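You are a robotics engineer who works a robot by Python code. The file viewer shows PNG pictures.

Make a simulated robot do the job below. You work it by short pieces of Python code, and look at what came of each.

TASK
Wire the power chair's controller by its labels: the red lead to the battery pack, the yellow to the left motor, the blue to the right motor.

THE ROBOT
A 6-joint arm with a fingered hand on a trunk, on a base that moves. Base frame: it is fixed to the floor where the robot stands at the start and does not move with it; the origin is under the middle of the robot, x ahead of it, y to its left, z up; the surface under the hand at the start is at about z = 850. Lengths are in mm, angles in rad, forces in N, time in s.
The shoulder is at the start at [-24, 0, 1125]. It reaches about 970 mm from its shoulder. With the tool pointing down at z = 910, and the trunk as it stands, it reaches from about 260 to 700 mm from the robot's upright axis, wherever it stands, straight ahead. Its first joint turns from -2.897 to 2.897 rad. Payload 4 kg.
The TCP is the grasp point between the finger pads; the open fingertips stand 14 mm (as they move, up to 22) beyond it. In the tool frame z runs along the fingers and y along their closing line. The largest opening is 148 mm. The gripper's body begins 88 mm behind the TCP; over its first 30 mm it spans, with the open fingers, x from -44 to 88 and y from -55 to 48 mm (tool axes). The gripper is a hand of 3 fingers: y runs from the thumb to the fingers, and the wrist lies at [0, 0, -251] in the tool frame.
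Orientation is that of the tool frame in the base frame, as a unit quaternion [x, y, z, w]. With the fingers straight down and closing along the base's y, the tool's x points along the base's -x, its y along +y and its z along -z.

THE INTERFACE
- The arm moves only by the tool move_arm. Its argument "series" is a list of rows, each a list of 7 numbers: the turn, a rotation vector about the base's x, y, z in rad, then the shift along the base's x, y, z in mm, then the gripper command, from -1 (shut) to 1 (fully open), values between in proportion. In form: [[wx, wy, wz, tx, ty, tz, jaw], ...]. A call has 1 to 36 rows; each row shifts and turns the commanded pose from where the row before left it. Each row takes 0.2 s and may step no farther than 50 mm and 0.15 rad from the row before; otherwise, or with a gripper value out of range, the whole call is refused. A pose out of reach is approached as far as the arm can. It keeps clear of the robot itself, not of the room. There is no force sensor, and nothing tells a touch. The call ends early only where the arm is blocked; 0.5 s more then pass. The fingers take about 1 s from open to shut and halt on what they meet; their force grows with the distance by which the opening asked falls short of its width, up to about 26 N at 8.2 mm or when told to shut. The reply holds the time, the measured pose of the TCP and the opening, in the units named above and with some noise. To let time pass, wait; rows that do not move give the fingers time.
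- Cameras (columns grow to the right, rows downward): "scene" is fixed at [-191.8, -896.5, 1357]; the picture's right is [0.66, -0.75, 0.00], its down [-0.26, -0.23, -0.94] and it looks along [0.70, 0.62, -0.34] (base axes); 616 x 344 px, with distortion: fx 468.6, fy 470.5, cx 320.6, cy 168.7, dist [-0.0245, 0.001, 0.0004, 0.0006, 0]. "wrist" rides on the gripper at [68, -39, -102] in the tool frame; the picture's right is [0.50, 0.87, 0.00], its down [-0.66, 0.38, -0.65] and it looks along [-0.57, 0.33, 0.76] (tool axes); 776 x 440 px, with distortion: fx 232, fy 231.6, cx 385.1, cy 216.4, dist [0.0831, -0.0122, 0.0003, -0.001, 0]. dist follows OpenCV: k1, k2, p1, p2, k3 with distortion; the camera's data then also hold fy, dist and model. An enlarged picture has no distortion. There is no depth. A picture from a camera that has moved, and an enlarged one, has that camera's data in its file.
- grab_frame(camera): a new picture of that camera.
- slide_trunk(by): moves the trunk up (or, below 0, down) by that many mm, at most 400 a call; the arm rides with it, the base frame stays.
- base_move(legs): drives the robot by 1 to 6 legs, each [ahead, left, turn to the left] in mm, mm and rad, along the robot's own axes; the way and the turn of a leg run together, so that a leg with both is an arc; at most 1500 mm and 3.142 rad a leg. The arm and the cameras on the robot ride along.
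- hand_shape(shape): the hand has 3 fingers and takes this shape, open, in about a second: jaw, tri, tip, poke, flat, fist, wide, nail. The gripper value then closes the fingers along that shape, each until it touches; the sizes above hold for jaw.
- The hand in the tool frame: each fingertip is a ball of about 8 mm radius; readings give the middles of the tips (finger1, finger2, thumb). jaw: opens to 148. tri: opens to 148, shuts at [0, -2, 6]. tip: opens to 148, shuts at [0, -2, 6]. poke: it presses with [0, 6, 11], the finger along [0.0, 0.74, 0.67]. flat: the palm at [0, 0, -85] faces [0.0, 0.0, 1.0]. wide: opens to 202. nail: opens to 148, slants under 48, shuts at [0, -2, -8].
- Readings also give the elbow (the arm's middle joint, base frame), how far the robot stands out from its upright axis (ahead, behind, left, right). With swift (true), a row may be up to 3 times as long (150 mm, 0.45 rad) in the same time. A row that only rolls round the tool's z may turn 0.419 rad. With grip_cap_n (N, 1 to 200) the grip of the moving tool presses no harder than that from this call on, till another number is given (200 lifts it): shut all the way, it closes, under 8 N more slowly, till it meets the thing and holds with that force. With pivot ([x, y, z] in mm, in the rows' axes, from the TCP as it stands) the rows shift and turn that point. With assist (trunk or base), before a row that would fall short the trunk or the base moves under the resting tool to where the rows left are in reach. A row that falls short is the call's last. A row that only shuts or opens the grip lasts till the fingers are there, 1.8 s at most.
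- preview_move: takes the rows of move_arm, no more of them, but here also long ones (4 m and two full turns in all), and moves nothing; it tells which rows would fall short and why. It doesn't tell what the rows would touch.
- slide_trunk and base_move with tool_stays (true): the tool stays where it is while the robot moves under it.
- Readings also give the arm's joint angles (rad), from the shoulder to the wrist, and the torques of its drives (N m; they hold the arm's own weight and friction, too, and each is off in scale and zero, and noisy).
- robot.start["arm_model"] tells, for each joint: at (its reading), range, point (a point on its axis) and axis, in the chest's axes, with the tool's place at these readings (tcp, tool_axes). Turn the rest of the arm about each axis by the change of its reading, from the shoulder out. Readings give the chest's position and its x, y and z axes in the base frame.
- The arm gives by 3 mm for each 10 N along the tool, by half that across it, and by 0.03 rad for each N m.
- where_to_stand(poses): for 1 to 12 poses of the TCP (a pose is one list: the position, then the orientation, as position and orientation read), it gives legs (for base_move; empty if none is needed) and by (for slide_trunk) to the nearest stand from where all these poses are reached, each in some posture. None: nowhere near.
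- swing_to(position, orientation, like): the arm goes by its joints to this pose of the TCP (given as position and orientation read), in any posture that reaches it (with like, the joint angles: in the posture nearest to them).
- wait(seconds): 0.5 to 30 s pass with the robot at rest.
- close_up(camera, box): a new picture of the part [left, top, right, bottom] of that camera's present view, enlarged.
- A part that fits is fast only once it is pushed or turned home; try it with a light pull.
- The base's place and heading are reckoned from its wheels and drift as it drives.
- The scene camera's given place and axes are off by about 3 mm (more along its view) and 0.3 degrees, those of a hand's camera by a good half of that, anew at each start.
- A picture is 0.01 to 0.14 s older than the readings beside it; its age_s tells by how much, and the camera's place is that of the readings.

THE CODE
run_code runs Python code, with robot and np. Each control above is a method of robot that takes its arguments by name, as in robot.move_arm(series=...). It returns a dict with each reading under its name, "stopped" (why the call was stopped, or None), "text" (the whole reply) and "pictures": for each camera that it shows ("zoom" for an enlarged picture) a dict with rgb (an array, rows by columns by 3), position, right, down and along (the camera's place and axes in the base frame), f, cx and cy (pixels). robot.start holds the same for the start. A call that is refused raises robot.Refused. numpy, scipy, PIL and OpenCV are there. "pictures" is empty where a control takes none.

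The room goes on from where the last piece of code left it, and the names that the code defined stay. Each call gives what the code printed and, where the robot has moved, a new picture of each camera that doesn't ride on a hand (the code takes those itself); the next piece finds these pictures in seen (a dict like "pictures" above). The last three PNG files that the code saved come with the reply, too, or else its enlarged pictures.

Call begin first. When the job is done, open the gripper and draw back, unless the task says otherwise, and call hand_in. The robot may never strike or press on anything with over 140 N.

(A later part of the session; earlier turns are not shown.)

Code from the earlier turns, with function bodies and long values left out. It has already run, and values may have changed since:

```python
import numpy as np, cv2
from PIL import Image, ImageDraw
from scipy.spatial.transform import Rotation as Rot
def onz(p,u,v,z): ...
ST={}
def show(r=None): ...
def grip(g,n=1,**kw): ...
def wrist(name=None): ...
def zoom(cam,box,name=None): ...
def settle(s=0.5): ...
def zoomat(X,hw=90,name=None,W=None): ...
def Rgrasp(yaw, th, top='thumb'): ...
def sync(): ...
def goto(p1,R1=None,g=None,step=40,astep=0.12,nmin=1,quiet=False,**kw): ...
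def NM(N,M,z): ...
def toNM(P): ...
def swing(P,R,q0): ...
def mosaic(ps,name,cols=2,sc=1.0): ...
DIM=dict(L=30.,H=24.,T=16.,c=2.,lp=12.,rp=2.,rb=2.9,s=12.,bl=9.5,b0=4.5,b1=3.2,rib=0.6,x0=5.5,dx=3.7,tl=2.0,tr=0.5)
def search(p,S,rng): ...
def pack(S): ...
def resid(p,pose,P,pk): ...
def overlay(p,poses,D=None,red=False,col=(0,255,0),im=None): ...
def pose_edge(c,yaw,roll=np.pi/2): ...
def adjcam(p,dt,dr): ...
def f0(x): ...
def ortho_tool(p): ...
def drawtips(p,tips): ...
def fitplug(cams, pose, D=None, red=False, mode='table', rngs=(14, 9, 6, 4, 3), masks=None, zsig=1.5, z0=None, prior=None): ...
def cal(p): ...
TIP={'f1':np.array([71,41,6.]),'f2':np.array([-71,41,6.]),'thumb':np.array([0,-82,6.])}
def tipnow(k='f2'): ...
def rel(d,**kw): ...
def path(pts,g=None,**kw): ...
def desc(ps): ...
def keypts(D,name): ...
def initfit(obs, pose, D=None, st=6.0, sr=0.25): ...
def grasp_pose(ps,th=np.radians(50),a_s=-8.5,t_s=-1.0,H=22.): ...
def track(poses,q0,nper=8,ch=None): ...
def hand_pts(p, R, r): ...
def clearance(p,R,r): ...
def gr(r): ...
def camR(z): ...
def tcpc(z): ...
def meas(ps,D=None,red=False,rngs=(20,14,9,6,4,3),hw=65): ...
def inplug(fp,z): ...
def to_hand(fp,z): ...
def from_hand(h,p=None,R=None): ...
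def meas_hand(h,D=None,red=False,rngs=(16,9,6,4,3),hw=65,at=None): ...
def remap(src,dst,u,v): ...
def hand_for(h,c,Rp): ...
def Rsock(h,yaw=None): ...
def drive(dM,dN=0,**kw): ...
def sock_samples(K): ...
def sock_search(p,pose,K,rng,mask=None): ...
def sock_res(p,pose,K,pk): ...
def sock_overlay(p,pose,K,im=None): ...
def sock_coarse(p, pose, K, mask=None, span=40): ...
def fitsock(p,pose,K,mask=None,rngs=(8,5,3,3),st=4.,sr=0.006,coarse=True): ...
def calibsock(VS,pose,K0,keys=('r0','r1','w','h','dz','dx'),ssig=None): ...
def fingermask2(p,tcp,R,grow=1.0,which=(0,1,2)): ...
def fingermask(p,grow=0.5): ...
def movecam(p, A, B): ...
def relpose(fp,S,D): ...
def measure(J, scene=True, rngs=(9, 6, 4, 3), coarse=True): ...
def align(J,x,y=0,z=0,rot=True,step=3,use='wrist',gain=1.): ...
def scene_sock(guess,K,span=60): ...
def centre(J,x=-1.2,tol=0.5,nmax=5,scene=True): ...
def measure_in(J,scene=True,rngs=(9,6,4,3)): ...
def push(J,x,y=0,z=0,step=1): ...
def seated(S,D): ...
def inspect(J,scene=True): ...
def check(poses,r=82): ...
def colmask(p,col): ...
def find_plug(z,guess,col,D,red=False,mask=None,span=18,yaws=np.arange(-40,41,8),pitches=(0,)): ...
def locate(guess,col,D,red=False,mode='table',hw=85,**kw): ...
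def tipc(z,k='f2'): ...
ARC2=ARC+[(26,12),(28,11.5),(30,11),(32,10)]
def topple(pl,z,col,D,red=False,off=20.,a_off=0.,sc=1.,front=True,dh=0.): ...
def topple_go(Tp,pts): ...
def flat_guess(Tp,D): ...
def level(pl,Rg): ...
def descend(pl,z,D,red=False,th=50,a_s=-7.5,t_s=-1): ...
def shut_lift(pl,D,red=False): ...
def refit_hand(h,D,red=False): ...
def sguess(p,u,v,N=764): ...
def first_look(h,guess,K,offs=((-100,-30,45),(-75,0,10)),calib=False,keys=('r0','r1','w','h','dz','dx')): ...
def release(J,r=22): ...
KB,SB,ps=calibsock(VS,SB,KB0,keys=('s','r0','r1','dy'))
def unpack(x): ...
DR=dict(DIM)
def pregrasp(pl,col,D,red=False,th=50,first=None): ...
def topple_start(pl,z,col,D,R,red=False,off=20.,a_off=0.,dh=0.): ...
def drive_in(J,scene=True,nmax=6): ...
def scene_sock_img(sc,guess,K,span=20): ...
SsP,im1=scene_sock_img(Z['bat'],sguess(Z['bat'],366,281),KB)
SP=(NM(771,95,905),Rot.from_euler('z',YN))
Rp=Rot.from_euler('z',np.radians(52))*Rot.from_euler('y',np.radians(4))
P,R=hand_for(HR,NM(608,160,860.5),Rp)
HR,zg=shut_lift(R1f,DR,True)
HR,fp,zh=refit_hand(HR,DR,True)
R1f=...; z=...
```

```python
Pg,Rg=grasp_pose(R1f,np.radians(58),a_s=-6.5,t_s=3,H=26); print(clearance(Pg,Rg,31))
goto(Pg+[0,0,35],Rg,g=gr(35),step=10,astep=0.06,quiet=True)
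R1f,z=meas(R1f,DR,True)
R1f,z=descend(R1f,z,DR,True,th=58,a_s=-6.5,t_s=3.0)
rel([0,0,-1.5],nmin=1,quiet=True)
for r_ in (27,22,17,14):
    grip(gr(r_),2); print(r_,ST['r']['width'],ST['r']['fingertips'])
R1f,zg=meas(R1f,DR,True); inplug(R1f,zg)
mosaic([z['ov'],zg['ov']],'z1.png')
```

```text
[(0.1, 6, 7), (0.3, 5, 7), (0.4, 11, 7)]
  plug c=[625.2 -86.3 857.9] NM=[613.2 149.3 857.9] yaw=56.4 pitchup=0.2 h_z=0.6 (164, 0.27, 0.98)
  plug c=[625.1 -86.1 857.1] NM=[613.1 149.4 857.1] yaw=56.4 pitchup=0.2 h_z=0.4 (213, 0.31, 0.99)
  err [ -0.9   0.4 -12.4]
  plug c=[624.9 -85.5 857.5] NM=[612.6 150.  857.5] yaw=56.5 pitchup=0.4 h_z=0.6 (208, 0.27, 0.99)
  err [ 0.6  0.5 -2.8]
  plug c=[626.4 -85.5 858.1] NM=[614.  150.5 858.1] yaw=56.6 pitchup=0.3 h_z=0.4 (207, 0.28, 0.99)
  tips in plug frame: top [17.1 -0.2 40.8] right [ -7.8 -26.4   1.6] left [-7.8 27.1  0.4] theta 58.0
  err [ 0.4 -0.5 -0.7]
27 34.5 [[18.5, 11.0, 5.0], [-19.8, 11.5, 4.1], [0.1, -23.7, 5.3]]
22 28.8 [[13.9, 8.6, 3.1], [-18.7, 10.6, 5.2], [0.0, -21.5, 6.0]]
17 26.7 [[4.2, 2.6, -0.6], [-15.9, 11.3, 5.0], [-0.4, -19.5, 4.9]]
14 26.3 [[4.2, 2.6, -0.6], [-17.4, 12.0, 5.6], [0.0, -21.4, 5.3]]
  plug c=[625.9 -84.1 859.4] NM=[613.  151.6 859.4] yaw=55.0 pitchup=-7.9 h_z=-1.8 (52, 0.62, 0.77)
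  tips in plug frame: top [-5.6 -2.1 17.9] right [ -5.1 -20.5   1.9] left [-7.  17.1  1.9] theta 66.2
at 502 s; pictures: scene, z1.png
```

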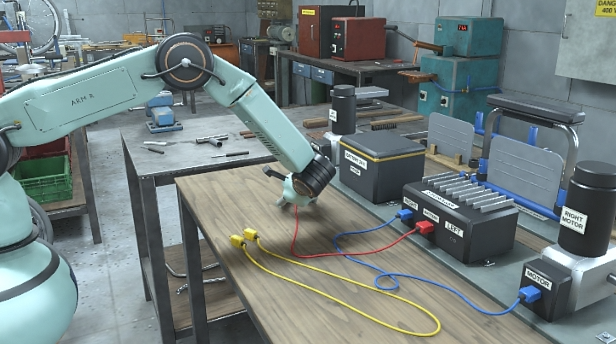

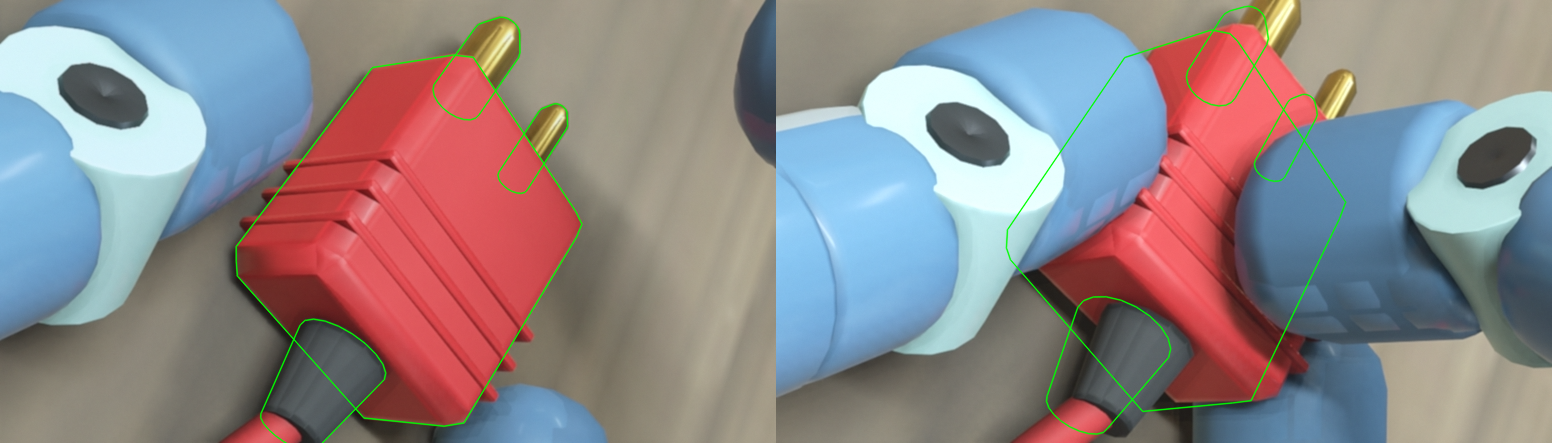

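```python
def refit_any(pl,D,red,col,hw=75):
    settle(); z=cal(zoomat(pl[0],hw)); z['mask']=fingermask(z); best=[]
    a=pl[1].apply([1,0,0]); hl=np.cross([0,0,1.],a); hl/=np.linalg.norm(hl); piv=pl[0]+pl[1].apply([-8,0,0])
    for dp in(-8,0,8,16):
        for da,dz in((0,0),(2.5,0),(-2.5,0),(0,-2.5),(0,2.5)):
            Rr=Rot.from_rotvec(hl*np.radians(dp)); g=(piv+Rr.apply(pl[0]-piv)+[0,0,dz]+a*da,Rr*pl[1])
            try: fp,q_=fitplug([z],g,D,red,mode='free',masks=[z['mask']],rngs=(14,8,4,3),prior=3)
            except Exception as ex: continue
            best.append((q_[0]*q_[2],q_,fp))
    best.sort(key=lambda b:-b[0]); _,q_,fp=best[0]; print([round(b[0]) for b in best[:8]]); print('  plug',desc(fp),q_); inplug(fp,z)
    z['ov']=overlay(z,[fp],D,red); return to_hand(fp,z),fp,z
HR,fp,z0=refit_any(R1f,DR,True,'r')
rel([0,0,9],step=3,quiet=True); print(ST['r']['width'],ST['r']['fingertips'])
HR,fp,z1=refit_any(from_hand(HR),DR,True,'r')
mosaic([z0['ov'],z1['ov']],'z1.png')
```

```text
[123, 123, 122, 122, 91, 51, 50, 48]
  plug c=[628.2 -83.1 860.3] NM=[614.8 153.4 860.3] yaw=58.3 pitchup=-1.9 h_z=-2.5 (126, 0.19, 0.98)
  tips in plug frame: top [-5.8 -0.6 17.4] right [ -8.9 -17.5   1.8] left [-7.1 18.3  2.1] theta 60.1
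24.8 [[4.2, 2.6, -0.6], [-18.8, 11.5, 4.7], [0.2, -20.3, 6.5]]
[122, 122, 122, 90, 53, 46, 46, 43]
  plug c=[627.5 -83.8 868.8] NM=[614.4 152.5 868.8] yaw=57.7 pitchup=-2.2 h_z=0.7 (126, 0.24, 0.97)
  tips in plug frame: top [-5.9  0.6 17.9] right [ -9.3 -18.6   1.9] left [-6.6 18.3  1.4] theta 60.4
at 504 s; pictures: scene, z1.png
```

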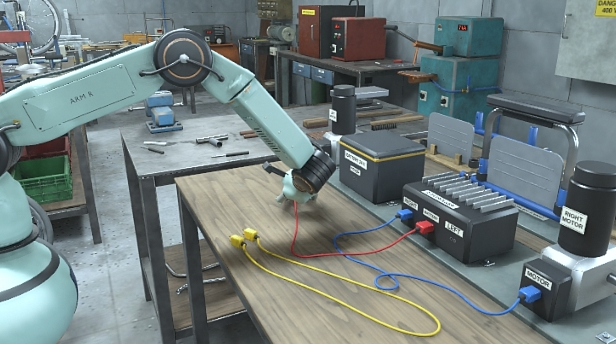

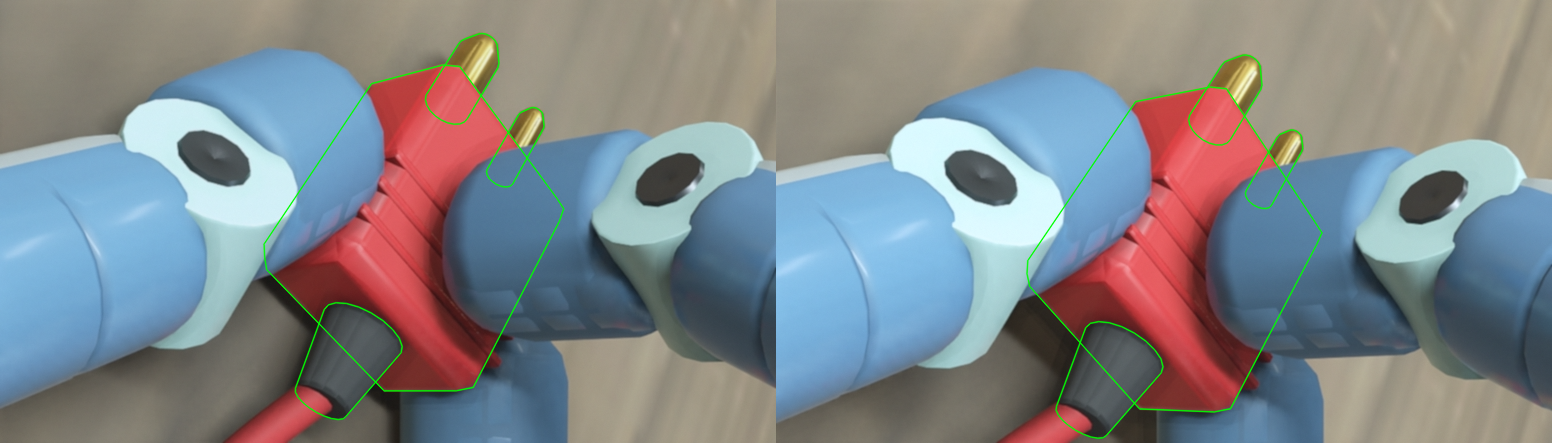

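```python
rel([0,0,50],step=8,quiet=True)
HR,fp,z=meas_hand(HR,DR,True,hw=75,rngs=(9,6,4,3))
Pi,Ri=hand_for(HR,SP[0]+NM(-110,-10,45),Rsock(HR))
if check([(Pi,Ri)],24):
    goto(Pi,Ri,step=15,astep=0.05,quiet=True); show()
    HR,fp,z=meas_hand(HR,DR,True,hw=75,rngs=(9,6,4,3)); Image.fromarray(z['ov']).save('z2.png')
    S,VS=first_look(HR,SP,KB,offs=((-100,-10,45),(-75,0,12)))
```

```text
plug c=[628.  -84.8 918. ] NM=[615.3 151.8 918. ] yaw=57.6 pitchup=-2.2 h_z=1.0 (133, 0.3, 0.98) | change in hand [-0.2  0.1  0.1] [-0.   0.   0.3]
ik err 0.0 min|J6| 0.6 J5 -1.68 0.21 J7 0.97 1.81 max step 0.48 end [ 0.24  0.59  0.    1.96  0.21 -0.6   0.97]
clear (59.9, 6, 7)
t 512.0 pos [638.8, -159.7, 963.6] q [0.863, 0.057, 0.449, 0.224] w 24.7 stop None
  tips [[4.2, 2.6, -0.6], [-19.5, 10.4, 5.9], [0.4, -20.6, 5.6]] J [0.246, 0.595, 0.0, 1.965, 0.197, -0.6, 0.981] base [15.4, 39.9, -0.004] trunk [-275.0, 42.0]
  plug c=[ 644.3 -163.4  947.7] NM=[659.3  84.6 947.7] yaw=-21.5 pitchup=-0.5 h_z=1.6 (131, 0.29, 0.96) | change in hand [-0.5 -0.   0.1] [ 0.7 -0.1  1.4]
ik err 0.0 min|J6| 0.59 J5 0.22 0.24 J7 0.92 0.96 max step 0.01 end [ 0.24  0.61  0.    1.93  0.24 -0.59  0.92]
clear (81.8, 0, 0)
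  socket c=[ 752.7 -194.9  904.5] NM=[771.7  95.1 904.5] yaw=-21.7 pitchup=0.1 h_z=0.0 (56, 60, 0.12)
ik err 0.0 min|J6| 0.59 J5 0.24 0.26 J7 0.91 0.92 max step 0.02 end [ 0.22  0.72  0.    1.82  0.26 -0.59  0.91]
clear (56.1, 0, 0)
  socket c=[ 753.1 -195.6  906.1] NM=[772.3  94.6 906.1] yaw=-21.9 pitchup=0.1 h_z=-0.1 (56, 60, 0.08)
at 515 s; pictures: scene, z2.png, z1.png
```

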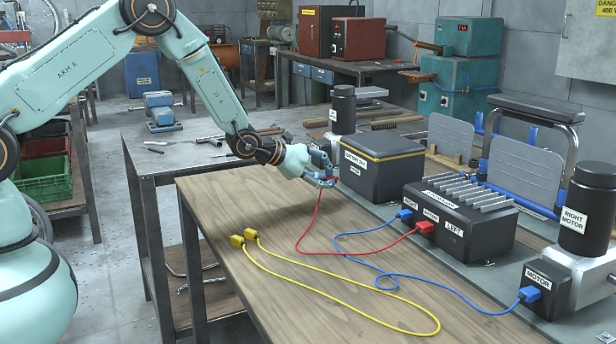

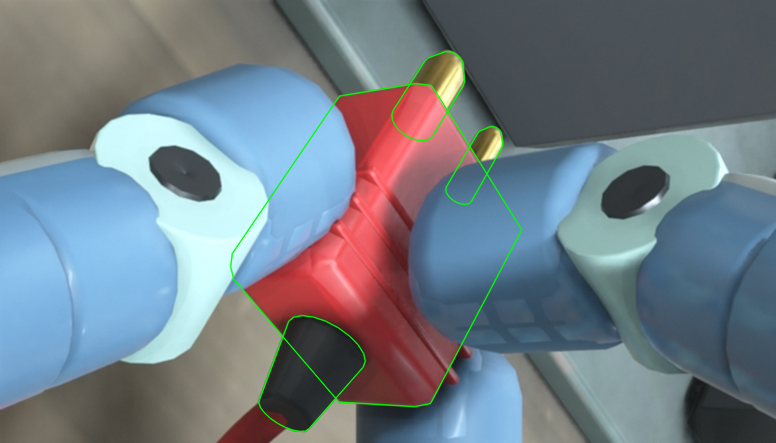

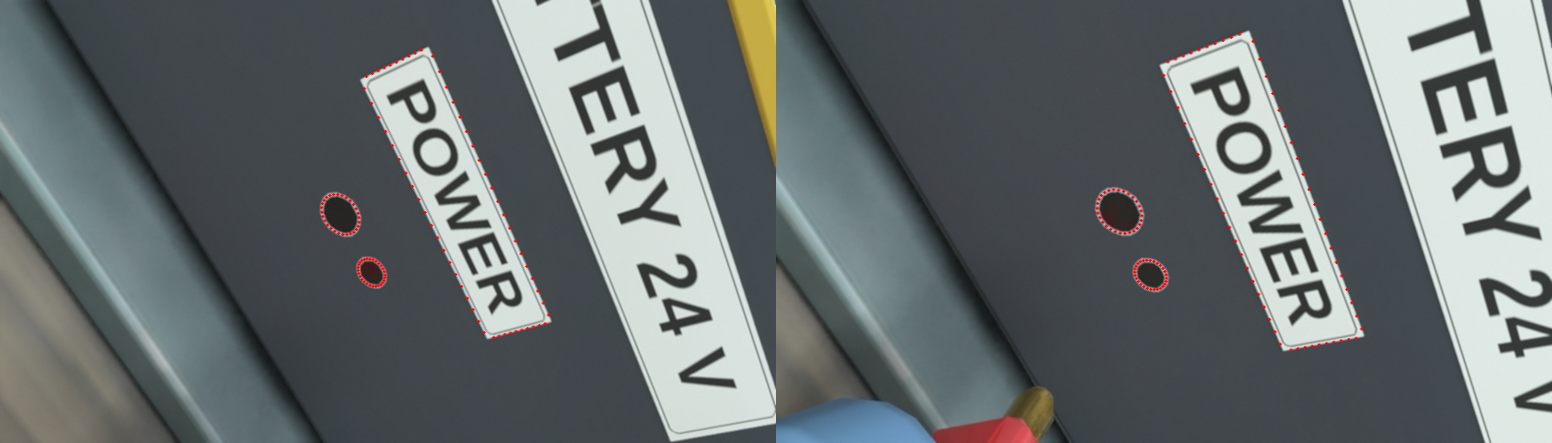

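```python
J=dict(h=HR,S=S,K=KB,D=DR,red=True,Ss=SsP)
measure(J,scene=False)
align(J,-12,step=5); measure(J)
align(J,-3.5,use='both',step=2); measure(J)
ok=centre(J); print(ok)
```

```text
wrist: tip [-48.6    0.41   9.99] ang [-0.1  0.2  0.1] (56, 60, 0.08) (130, 0.31, 0.98) slip [-0.1  0.3  0.1] [-0.4 -0.4 -0.4]
   move [ 36.57  -0.35 -10.1 ] turn 0.2
wrist: tip [-13.62  -0.19  -0.64] ang [-0.1  0.3  0.1] (56, 50, 0.11) (130, 0.25, 0.98) slip [ 0.6 -0.3 -0. ] [ 0.1 -0.1 -0. ]
both : tip [-13.6   -0.21  -0.66] ang [-0.2  0.3  0.1] (149, 0.28, 0.98)
   move [10.03  0.22  0.47] turn 0.4
wrist: tip [-2.6   0.21  0.89] ang [-1.2 -0.4 -0.3] (39, 39, 0.1) (131, 0.3, 0.93) slip [-0.1 -0.1 -0.3] [-0.8 -0.2 -0.4]
both : tip [-2.58  0.21  0.87] ang [-1.2 -0.4 -0.3] (148, 0.33, 0.93)
   move [ 1.38 -0.17 -0.7 ] turn 0.0
wrist: tip [-1.11 -0.39  1.04] ang [-1.3 -0.5 -0.4] (37, 39, 0.12) (128, 0.29, 0.97) slip [ 0.1  0.7 -0.2] [-0.3  0.  -0.2]
both : tip [-1.07 -0.41  1.01] ang [-1.3 -0.5 -0.3] (147, 0.35, 0.94)
   move [-0.13  0.33 -0.8 ] turn 0.0
wrist: tip [-1.24  0.75 -0.15] ang [-1.2 -0.5 -0.3] (38, 39, 0.12) (131, 0.3, 0.95) slip [ 0.2 -0.9  0.5] [0.3 0.3 0.3]
both : tip [-1.21  0.73 -0.18] ang [-1.2 -0.5 -0.3] (149, 0.35, 0.93)
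   move [ 0.01 -0.58  0.15] turn 0.0
wrist: tip [-1.67 -0.24 -0.22] ang [-1.3 -0.4 -0.4] (39, 39, 0.14) (132, 0.29, 0.95) slip [-0.4  0.4 -0.5] [-0.1 -0.4 -0.2]
both : tip [-1.64 -0.26 -0.26] ang [-1.3 -0.4 -0.4] (150, 0.32, 0.94)
True
at 523 s; pictures: scene, z1.png
```

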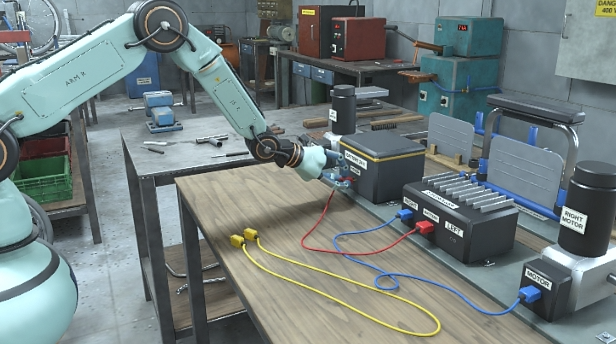

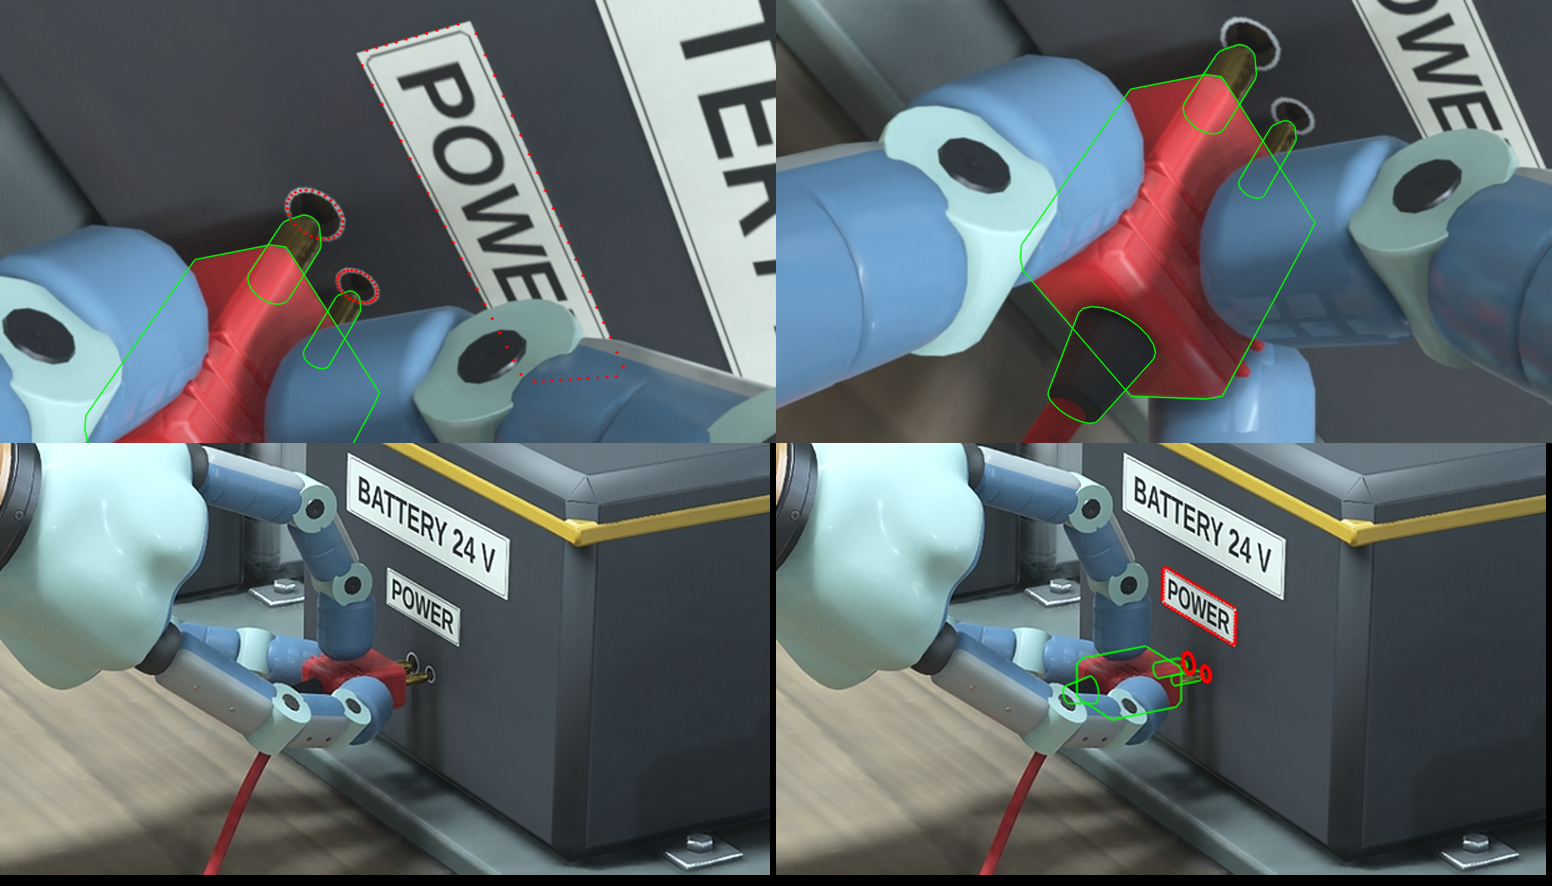

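```python
print(drive_in(J,nmax=5))
```

```text
tip [1.8  0.08 0.73] ang [-1.2 -1.2  0.1] (42, 40, 0.12) (97, 0.29, 0.98) slip [ 0.1  0.1 -0. ] [-0.1  1.1 -0.1] tcp [-32.4   1.3  13.2] tq [1.13, -18.38, -1.65, -7.69, 0.08, -1.61, 0.4]
tip [3.13 0.16 0.61] ang [-0.8 -1.2  0.3] (35, 40, 0.13) (94, 0.28, 0.98) slip [-0.2 -0.3 -0. ] [0.3 0.2 0.2] tcp [-30.9   1.1  13.4] tq [2.05, -17.49, -2.06, -9.13, 0.22, -1.67, 0.46]
tip [5.08 0.1  0.39] ang [-0.2 -2.6  0.2] (28, 38, 0.11) (94, 0.22, 1.0) slip [-0.2 -0.  -0.2] [-0.4  1.3  0.7] tcp [-28.7   1.2  12.6] tq [1.86, -17.43, -2.16, -8.52, 0.22, -1.64, 0.4]
tip [6.74 0.1  0.43] ang [-0.2 -2.9 -0.1] (15, 37, 0.18) (92, 0.24, 1.0) slip [-0.3 -0.2 -0.2] [-0.3  0.2  0.2] tcp [-26.7   1.4  12.7] tq [1.95, -17.47, -2.35, -10.89, 0.19, -2.19, 0.44]
tip [7.34 0.17 0.51] ang [ 0.  -3.3 -0.1] (15, 37, 0.13) (90, 0.2, 1.0) slip [-0.  -0.2 -0.1] [-0.1  0.3  0.2] tcp [-25.9   1.3  12.6] tq [2.68, -17.07, -1.92, -12.44, 0.41, -2.43, 0.39]
tip [11.13  0.38  0.89] ang [-0.  -3.2  0.3] (0, 33, 0.07) (92, 0.27, 0.99) slip [ 0.5  0.6 -0.3] [ 0.2  0.1 -0.3] tcp [-22.2   1.6  12.2] tq [2.48, -16.38, -2.48, -10.22, 0.24, -1.71, 0.4]
19.2
at 533 s; pictures: scene, z1.png
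```

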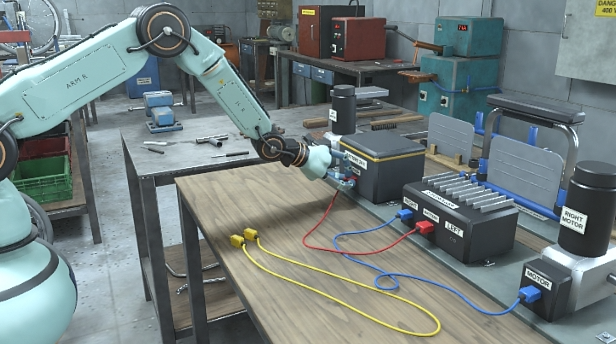

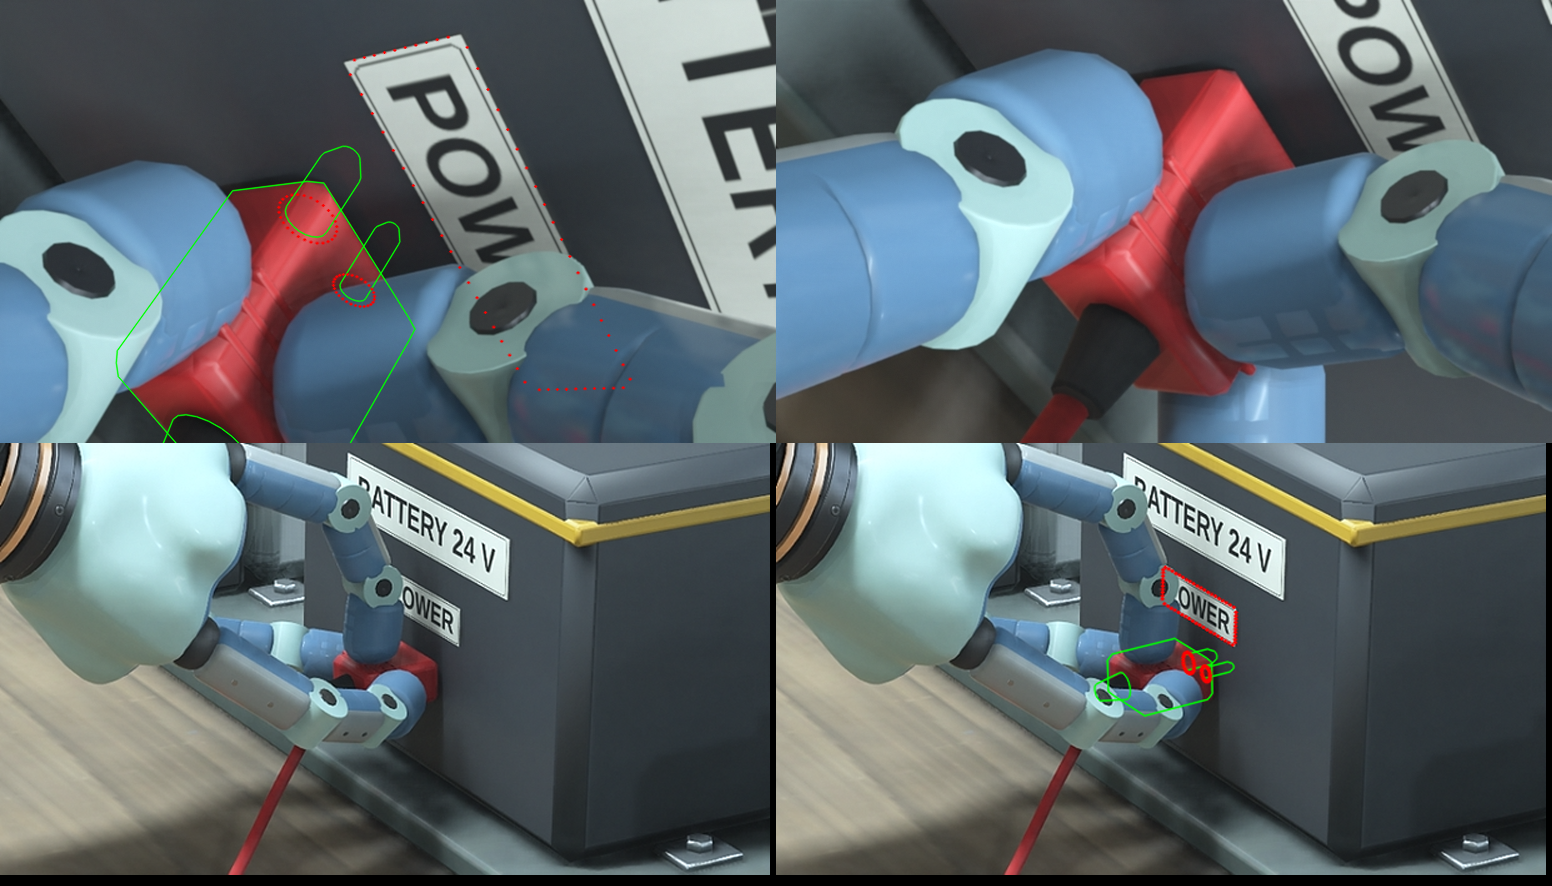

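```python
push(J,1.5,0,1.5); measure_in(J)
push(J,1.0,0,0); measure_in(J)
push(J,-10,0,1.2,step=2); t,an=measure_in(J)
```

```text
tip [11.45  0.25  0.65] ang [-0.1 -1.9  0.3] (0, 32, 0.04) (89, 0.27, 1.0) slip [-0.5 -0.2 -0.3] [ 0.6 -1.  -0.1] tcp [-21.4   1.5  12.9] tq [1.45, -17.25, -1.69, -12.23, 0.05, -2.34, 0.4]
tip [11.38  0.44  0.79] ang [-0.4 -0.7  0.4] (0, 32, 0.04) (91, 0.3, 0.98) slip [-0.1  0.2 -0.6] [ 0.5 -1.  -0.5] tcp [-20.9   1.9  13.3] tq [2.45, -17.16, -1.64, -12.63, -0.04, -2.66, 0.42]
tip [11.37  0.38  0.84] ang [-0.6 -1.2  0.7] (0, 33, 0.05) (92, 0.29, 0.96) slip [0.6 0.5 1.1] [-0.1  0.1 -0.5] tcp [-22.4   1.7  12.8] tq [1.91, -15.63, -2.16, -4.06, 0.55, -0.27, 0.28]
at 537 s; pictures: scene, z1.png
```

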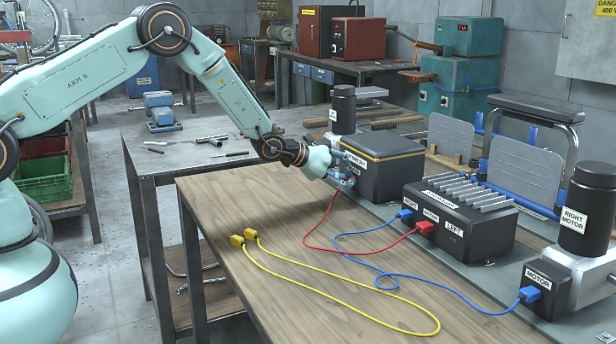

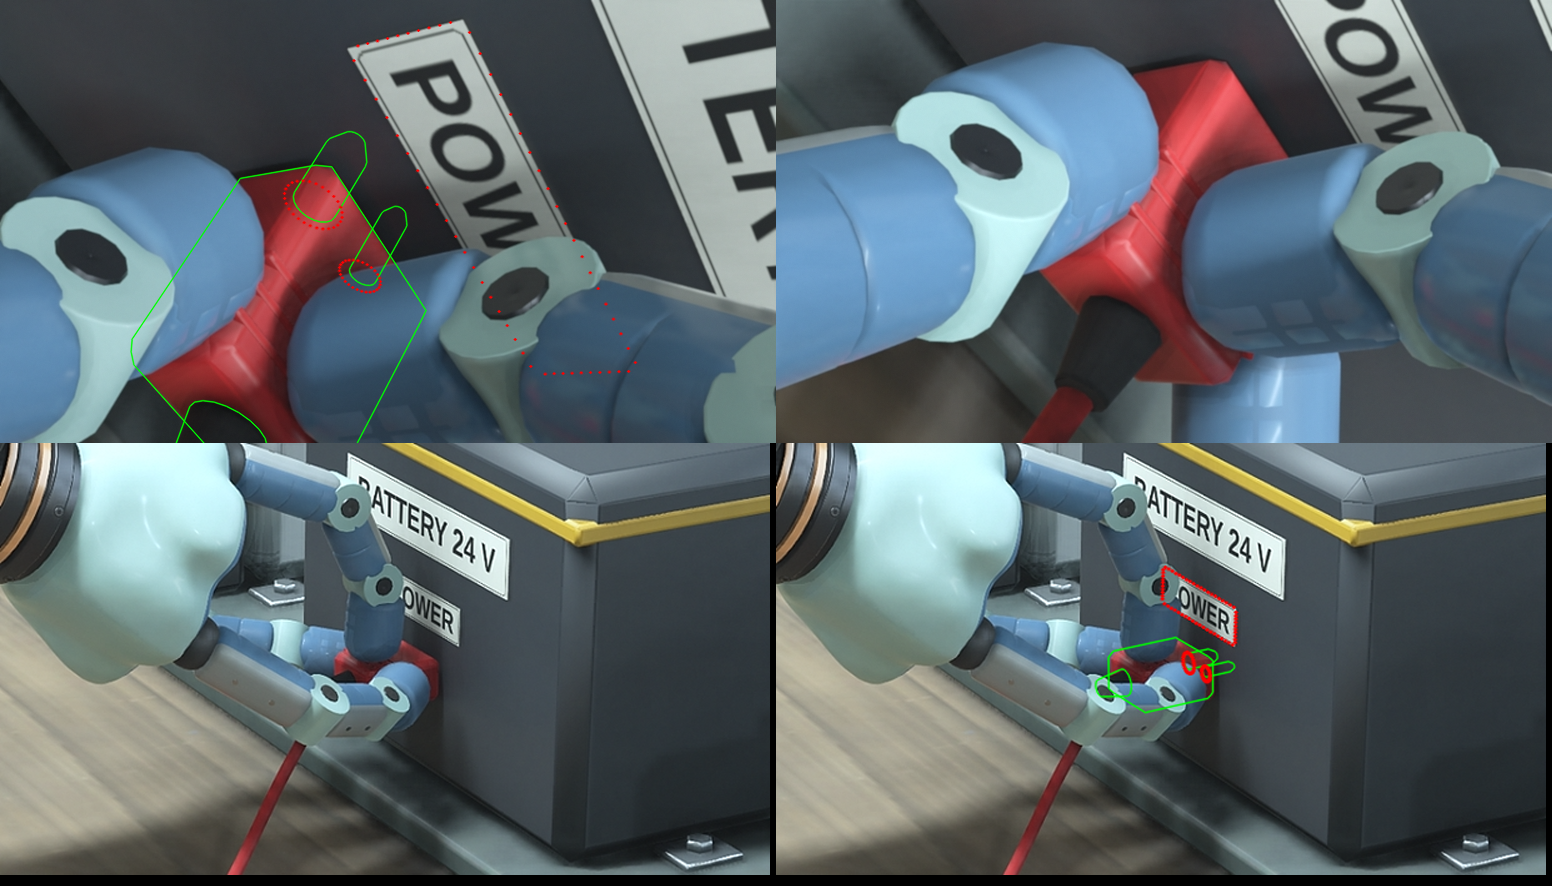

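```python
def release(J,r=22):
    rel(J['S'][1].apply([-1,0,0]),g=gr(r-1),quiet=True)
    rel(J['S'][1].apply([-6,0,0]),g=gr(r+5),step=3,quiet=True); print(ST['r']['fingertips'],ST['r']['joint torques'])
    rel(J['S'][1].apply([-24,0,12]),step=4,quiet=True)
    grip(gr(40)); inspect(J)
push(J,2.5); release(J,24); JR1=dict(J)
```

```text
[[23.9, 13.7, 6.3], [-27.0, 15.4, 5.3], [0.4, -28.8, 6.3]] [0.16, -17.94, -2.06, -6.84, 0.23, -1.24, 0.41]
front face rel socket [ 0.22 -0.06  0.18] ang [ 0.  -0.8  0.6] (0, 59, 0.04) (129, 0.12, 1.0)
at 543 s; pictures: scene, z1.png
```

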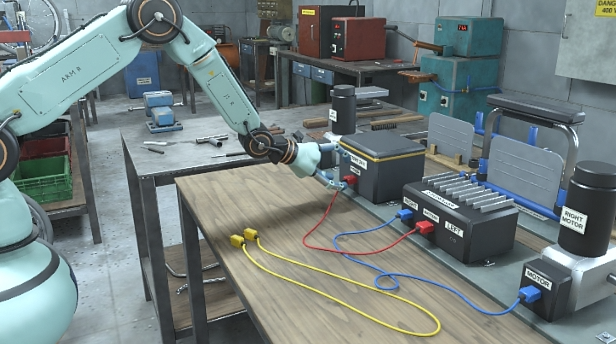

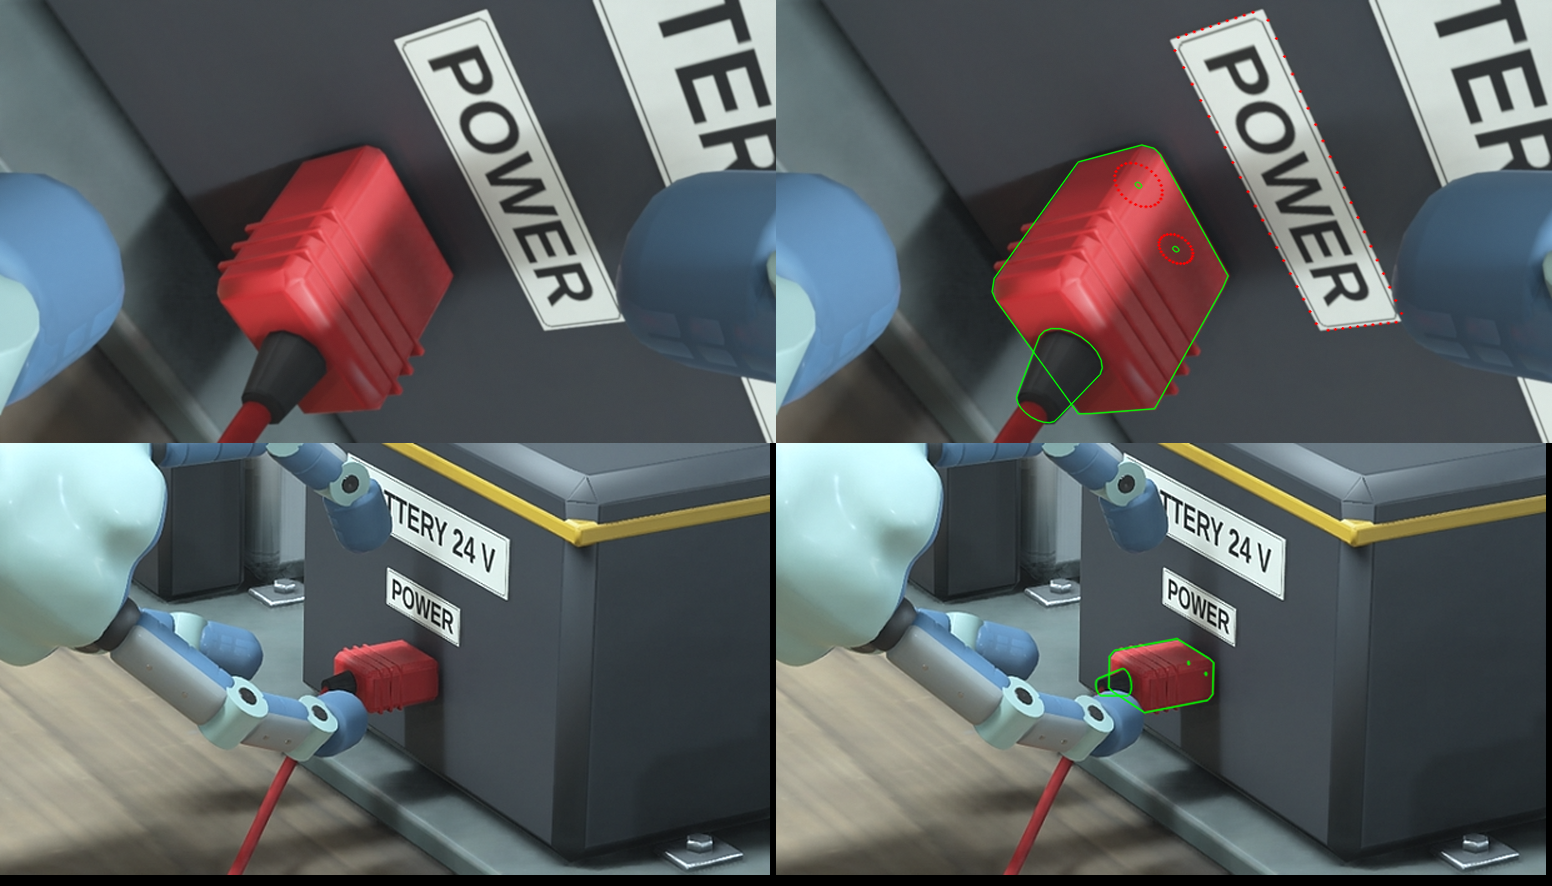

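```python
push(J,-30,0,40,step=10); rel(NM(-80,0,90),step=25,quiet=True)
goto(NM(560,80,1090),quiet=True); show()
Y1=pose_edge([373,-162,861],np.radians(90)); Y2=pose_edge([412,-160,861],np.radians(90))
Rt=Rgrasp(np.radians(-90),np.radians(-12),'f2'); tg=np.array([392.5,-161,850.])
Pt=tg+[0,0,60]-Rt.apply(TIP['f2'])
swing([450,-90,1080],Rt,[0.3,0.3,0,1.7,0.3,0.9,0.4])
plan=[(Pt+[0,0,40],Rt),(Pt,Rt)]
if check(plan,82):
    goto(*plan[0],g=1,quiet=True); goto(*plan[1],step=15,quiet=True); settle()
    z=cal(zoomat(tg+[0,0,11],75)); Image.fromarray(z['rgb']).save('z2.png')
    out=[fitplug([z],Y,DIM,mode='table',rngs=(30,22,14,9,6,4,3),z0=861) for Y in(Y1,Y2)]
    for o_,q_ in out: print(desc(o_),q_)
    mosaic([wrist(),overlay(z,[o_ for o_,_ in out])],'z1.png')
```

```text
t 546.6 pos [549.3, -131.0, 1087.6] q [0.858, 0.063, 0.452, 0.236] w 63.8 stop None
  tips [[34.7, 20.2, 5.7], [-34.2, 19.6, 6.0], [0.5, -40.6, 5.8]] J [0.23, 0.157, 0.0, 2.264, 0.3, -0.487, 0.862] base [15.4, 39.9, -0.004] trunk [-275.0, 42.0]
ik [0.39 0.25 0.   1.7  0.27 1.16 0.01] 0.0
t 549.6 pos [451.4, -89.6, 1079.5] q [0.861, 0.498, 0.052, -0.09] w 64.1 stop None
  tips [[34.7, 20.2, 5.7], [-34.6, 20.2, 5.5], [0.5, -40.6, 5.8]] J [0.393, 0.253, 0.0, 1.7, 0.267, 1.161, 0.009] base [15.4, 39.9, -0.004] trunk [-275.0, 42.0]
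ik err 0.0 min|J6| 0.73 J5 0.27 0.37 J7 -0.18 -0.01 max step 0.06 end [ 0.41  0.36  0.    2.05  0.37  0.73 -0.18]
clear (52.0, 5, 7)
c=[ 373.2 -164.   862.3] NM=[407.4 -15.5 862.3] yaw=93.2 pitchup=0.0 h_z=90.0 (108, 0.25, 0.95)
c=[ 413.1 -161.9  862.3] NM=[443.7   1.1 862.3] yaw=93.2 pitchup=-0.0 h_z=90.0 (103, 0.23, 1.0)
at 552 s; pictures: scene, z2.png, z1.png
```

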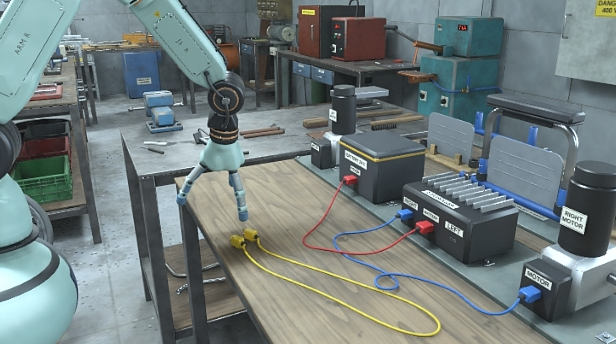

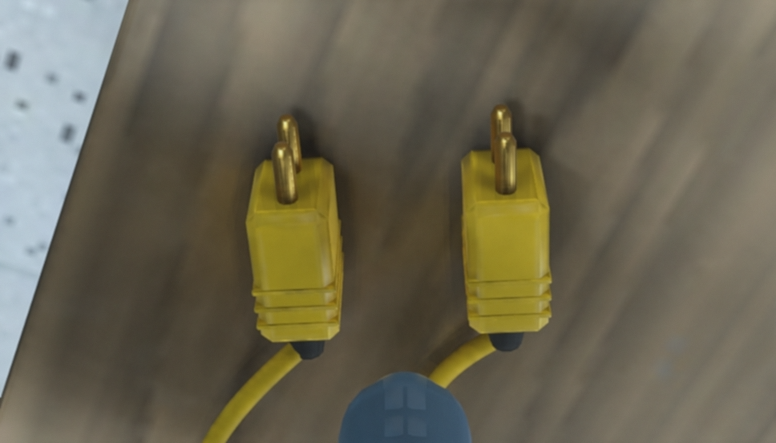

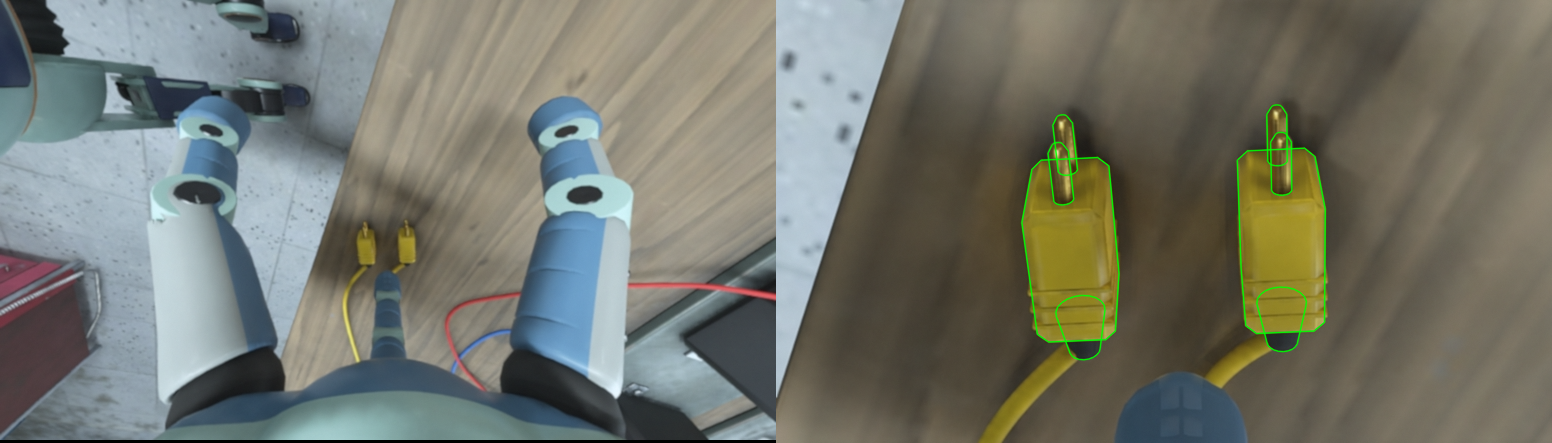

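```python
Y1,Y2=out[0][0],out[1][0]
for uv in[(130,0),(68,200),(0,405)]: print(toNM(onz(z,*uv,851.3)))
a=Y1[1].apply([1,0,0]); l=np.cross([0,0,1.],a)
for sh in(18.5,27):
    c_=Y1[0]+l*sh; print(sh,[toNM(c_+a*x+l*y)[0].round(1) for x,y in[(0,0),(15,11),(-15,11),(26,5)]])
```

```text
[362.611  17.993 851.3  ]
[362.862 -28.866 851.3  ]
[362.259 -87.539 851.3  ]
18.5 [np.float64(390.6), np.float64(374.3), np.float64(386.8), np.float64(375.2)]
27 [np.float64(382.8), np.float64(366.6), np.float64(379.1), np.float64(367.4)]
at 552 s; pictures: none, as the robot has not moved
```

```python
def tip_to(X,step=5):
    settle(); z=cal(wrist()); e=np.array(X)-tipc(z); rel(e,step=step,quiet=True); return e
mid=(Y1[0]+Y2[0])/2-4*a; mid[2]=851.3
tip_to(mid+[0,0,34],8); print(tip_to(mid+[0,0,33],3))
rel([0,0,-20.5],step=4,quiet=True); settle()
z1=cal(zoomat(mid+[0,0,10],75)); print(tipc(z1)-mid)
rel(-l*40,step=3,quiet=True); settle(); z2=zoomat(mid-25*l+[0,0,10],90)
rel(l*4,step=3,quiet=True); rel([0,0,26],step=6,quiet=True)
rel(l*(36+43),step=10,quiet=True); rel([0,0,-26],step=4,quiet=True); settle(); z3=cal(zoomat(mid+25*l+[0,0,10],90)); print((tipc(z3)-mid)@l,(tipc(z3)-mid)[2])
mosaic([z1,z2,z3],'z1.png')
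```

```text
[ 2.158 -0.206  0.414]
[ 1.65   0.632 10.364]
41.28993771547188 11.283779518448227
at 567 s; pictures: scene, z1.png
```

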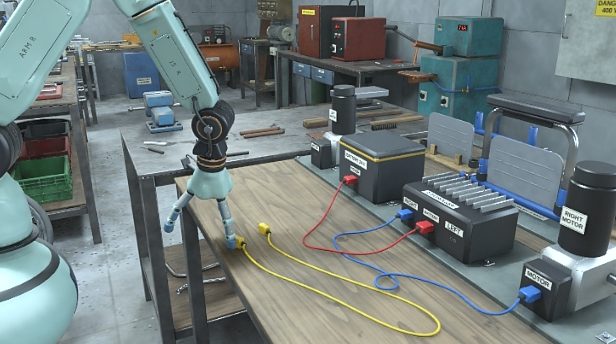

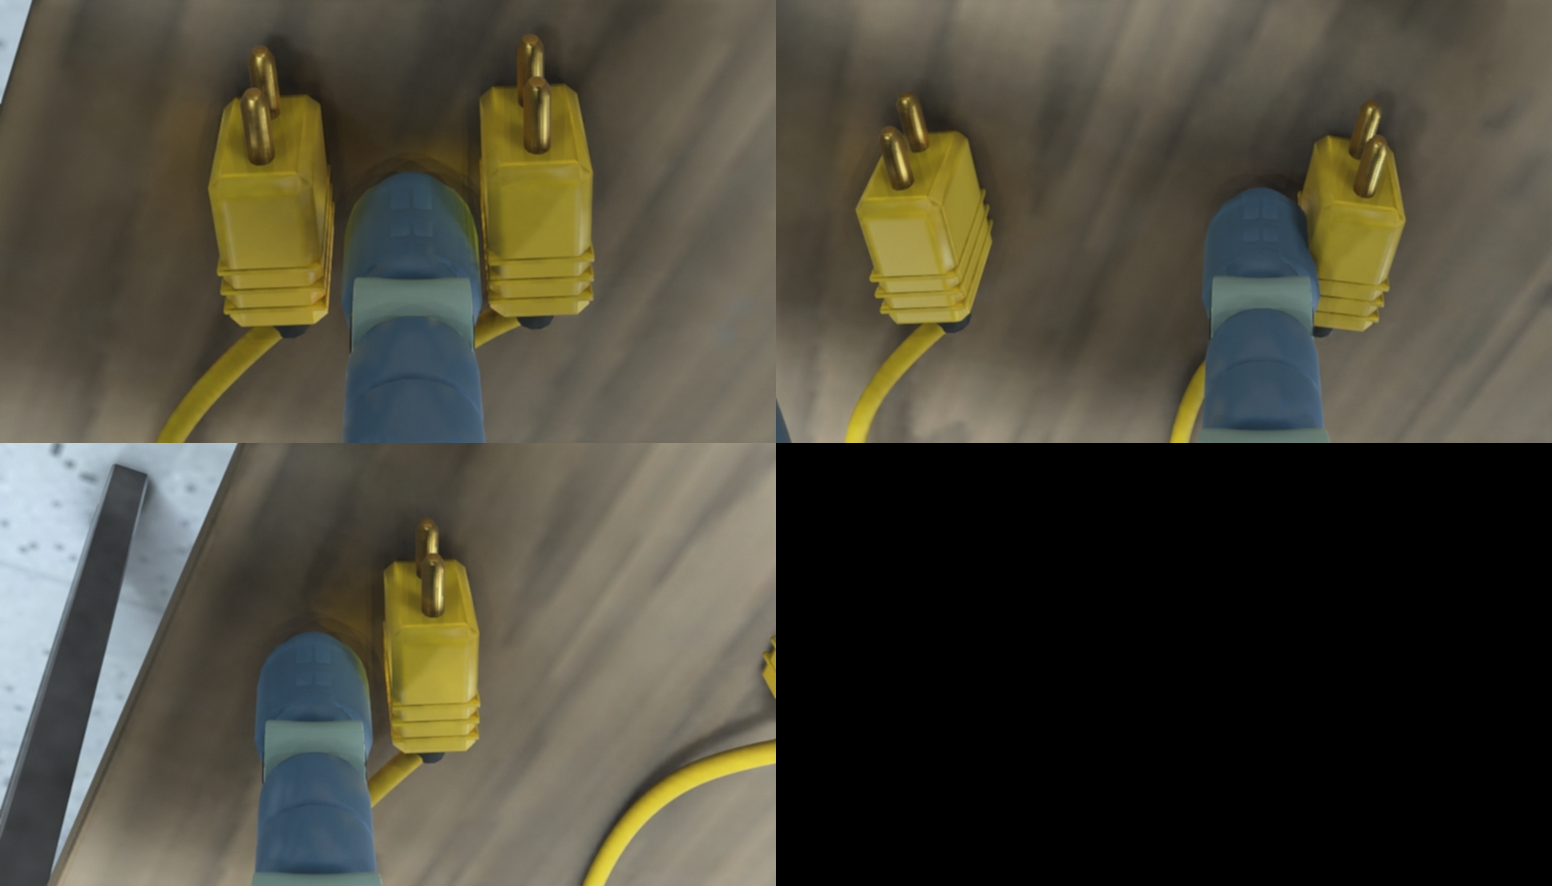

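```python
rel(-l*31,step=3,quiet=True); rel(l*4,step=3,quiet=True); rel([0,0,28],step=6,quiet=True)
Y1,z=locate((Y1[0]-27*l,Y1[1]),'y',DIM,span=8,yaws=np.arange(-24,9,8),hw=65)
yaw1=np.arctan2(*Y1[1].apply([1,0,0])[[1,0]]); Rt=Rgrasp(yaw1-np.pi,np.radians(-12),'f2')
Image.fromarray(z['ov']).save('z2.png')
```

```text
plug c=[ 397.7 -163.4  860.7] NM=[429.9  -6.  860.7] yaw=90.6 pitchup=0.0 h_z=90.0 (128, 0.22, 0.95)
at 572 s; pictures: scene, z2.png
```

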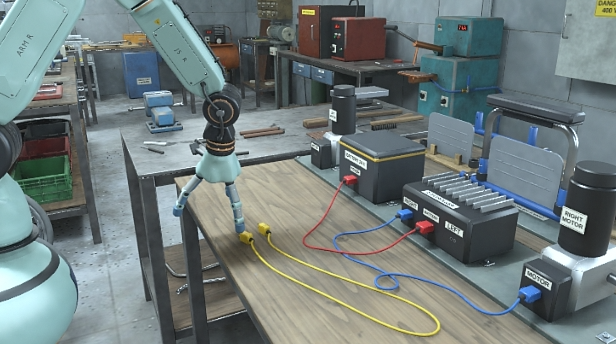

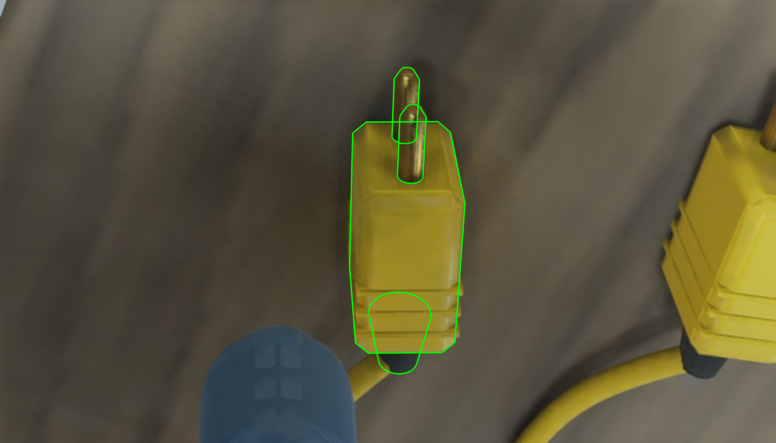

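```python
ENDB=[(34,9),(36,8),(37,7),(38,6)]
Tp=topple_start(Y1,z,'y',DIM,Rt,off=21,a_off=0)
ims=[topple_go(Tp,ARC2[:12]),topple_go(Tp,ARC2[12:]),topple_go(Tp,ENDB)]
rel([0,0,4],step=1,quiet=True); rel([0,0,20],step=4,quiet=True); settle(1)
g=flat_guess(Tp,DIM); g=(g[0]+3*Tp['l'],g[1])
Y1f,z=locate(g,'y',DIM,mode='free',pitches=(0,12),yaws=np.arange(-24,17,8),span=12)
mosaic(ims+[z['ov']],'z1.png')
```

```text
plug c=[ 397.1 -162.1  861. ] NM=[428.9  -5.  861. ] yaw=90.9 pitchup=0.0 h_z=90.0 (131, 0.29, 0.93)
  tip err [  0.2   0.  -17.4]
  plug c=[ 397.8 -163.7  861.1] NM=[430.1  -6.1 861.1] yaw=90.7 pitchup=0.0 h_z=90.0 (137, 0.34, 0.92)
  tip err [-1.  -0.2 -0.6]
  tip 4.4 31.3
  tip 14.7 30.1
  tip 18.2 26.2
  plug c=[ 376.2 -159.9  861.3] NM=[408.7 -10.6 861.3] yaw=79.0 pitchup=-13.4 h_z=0.0 (180, 0.22, 0.98)
at 587 s; pictures: scene, z1.png
```

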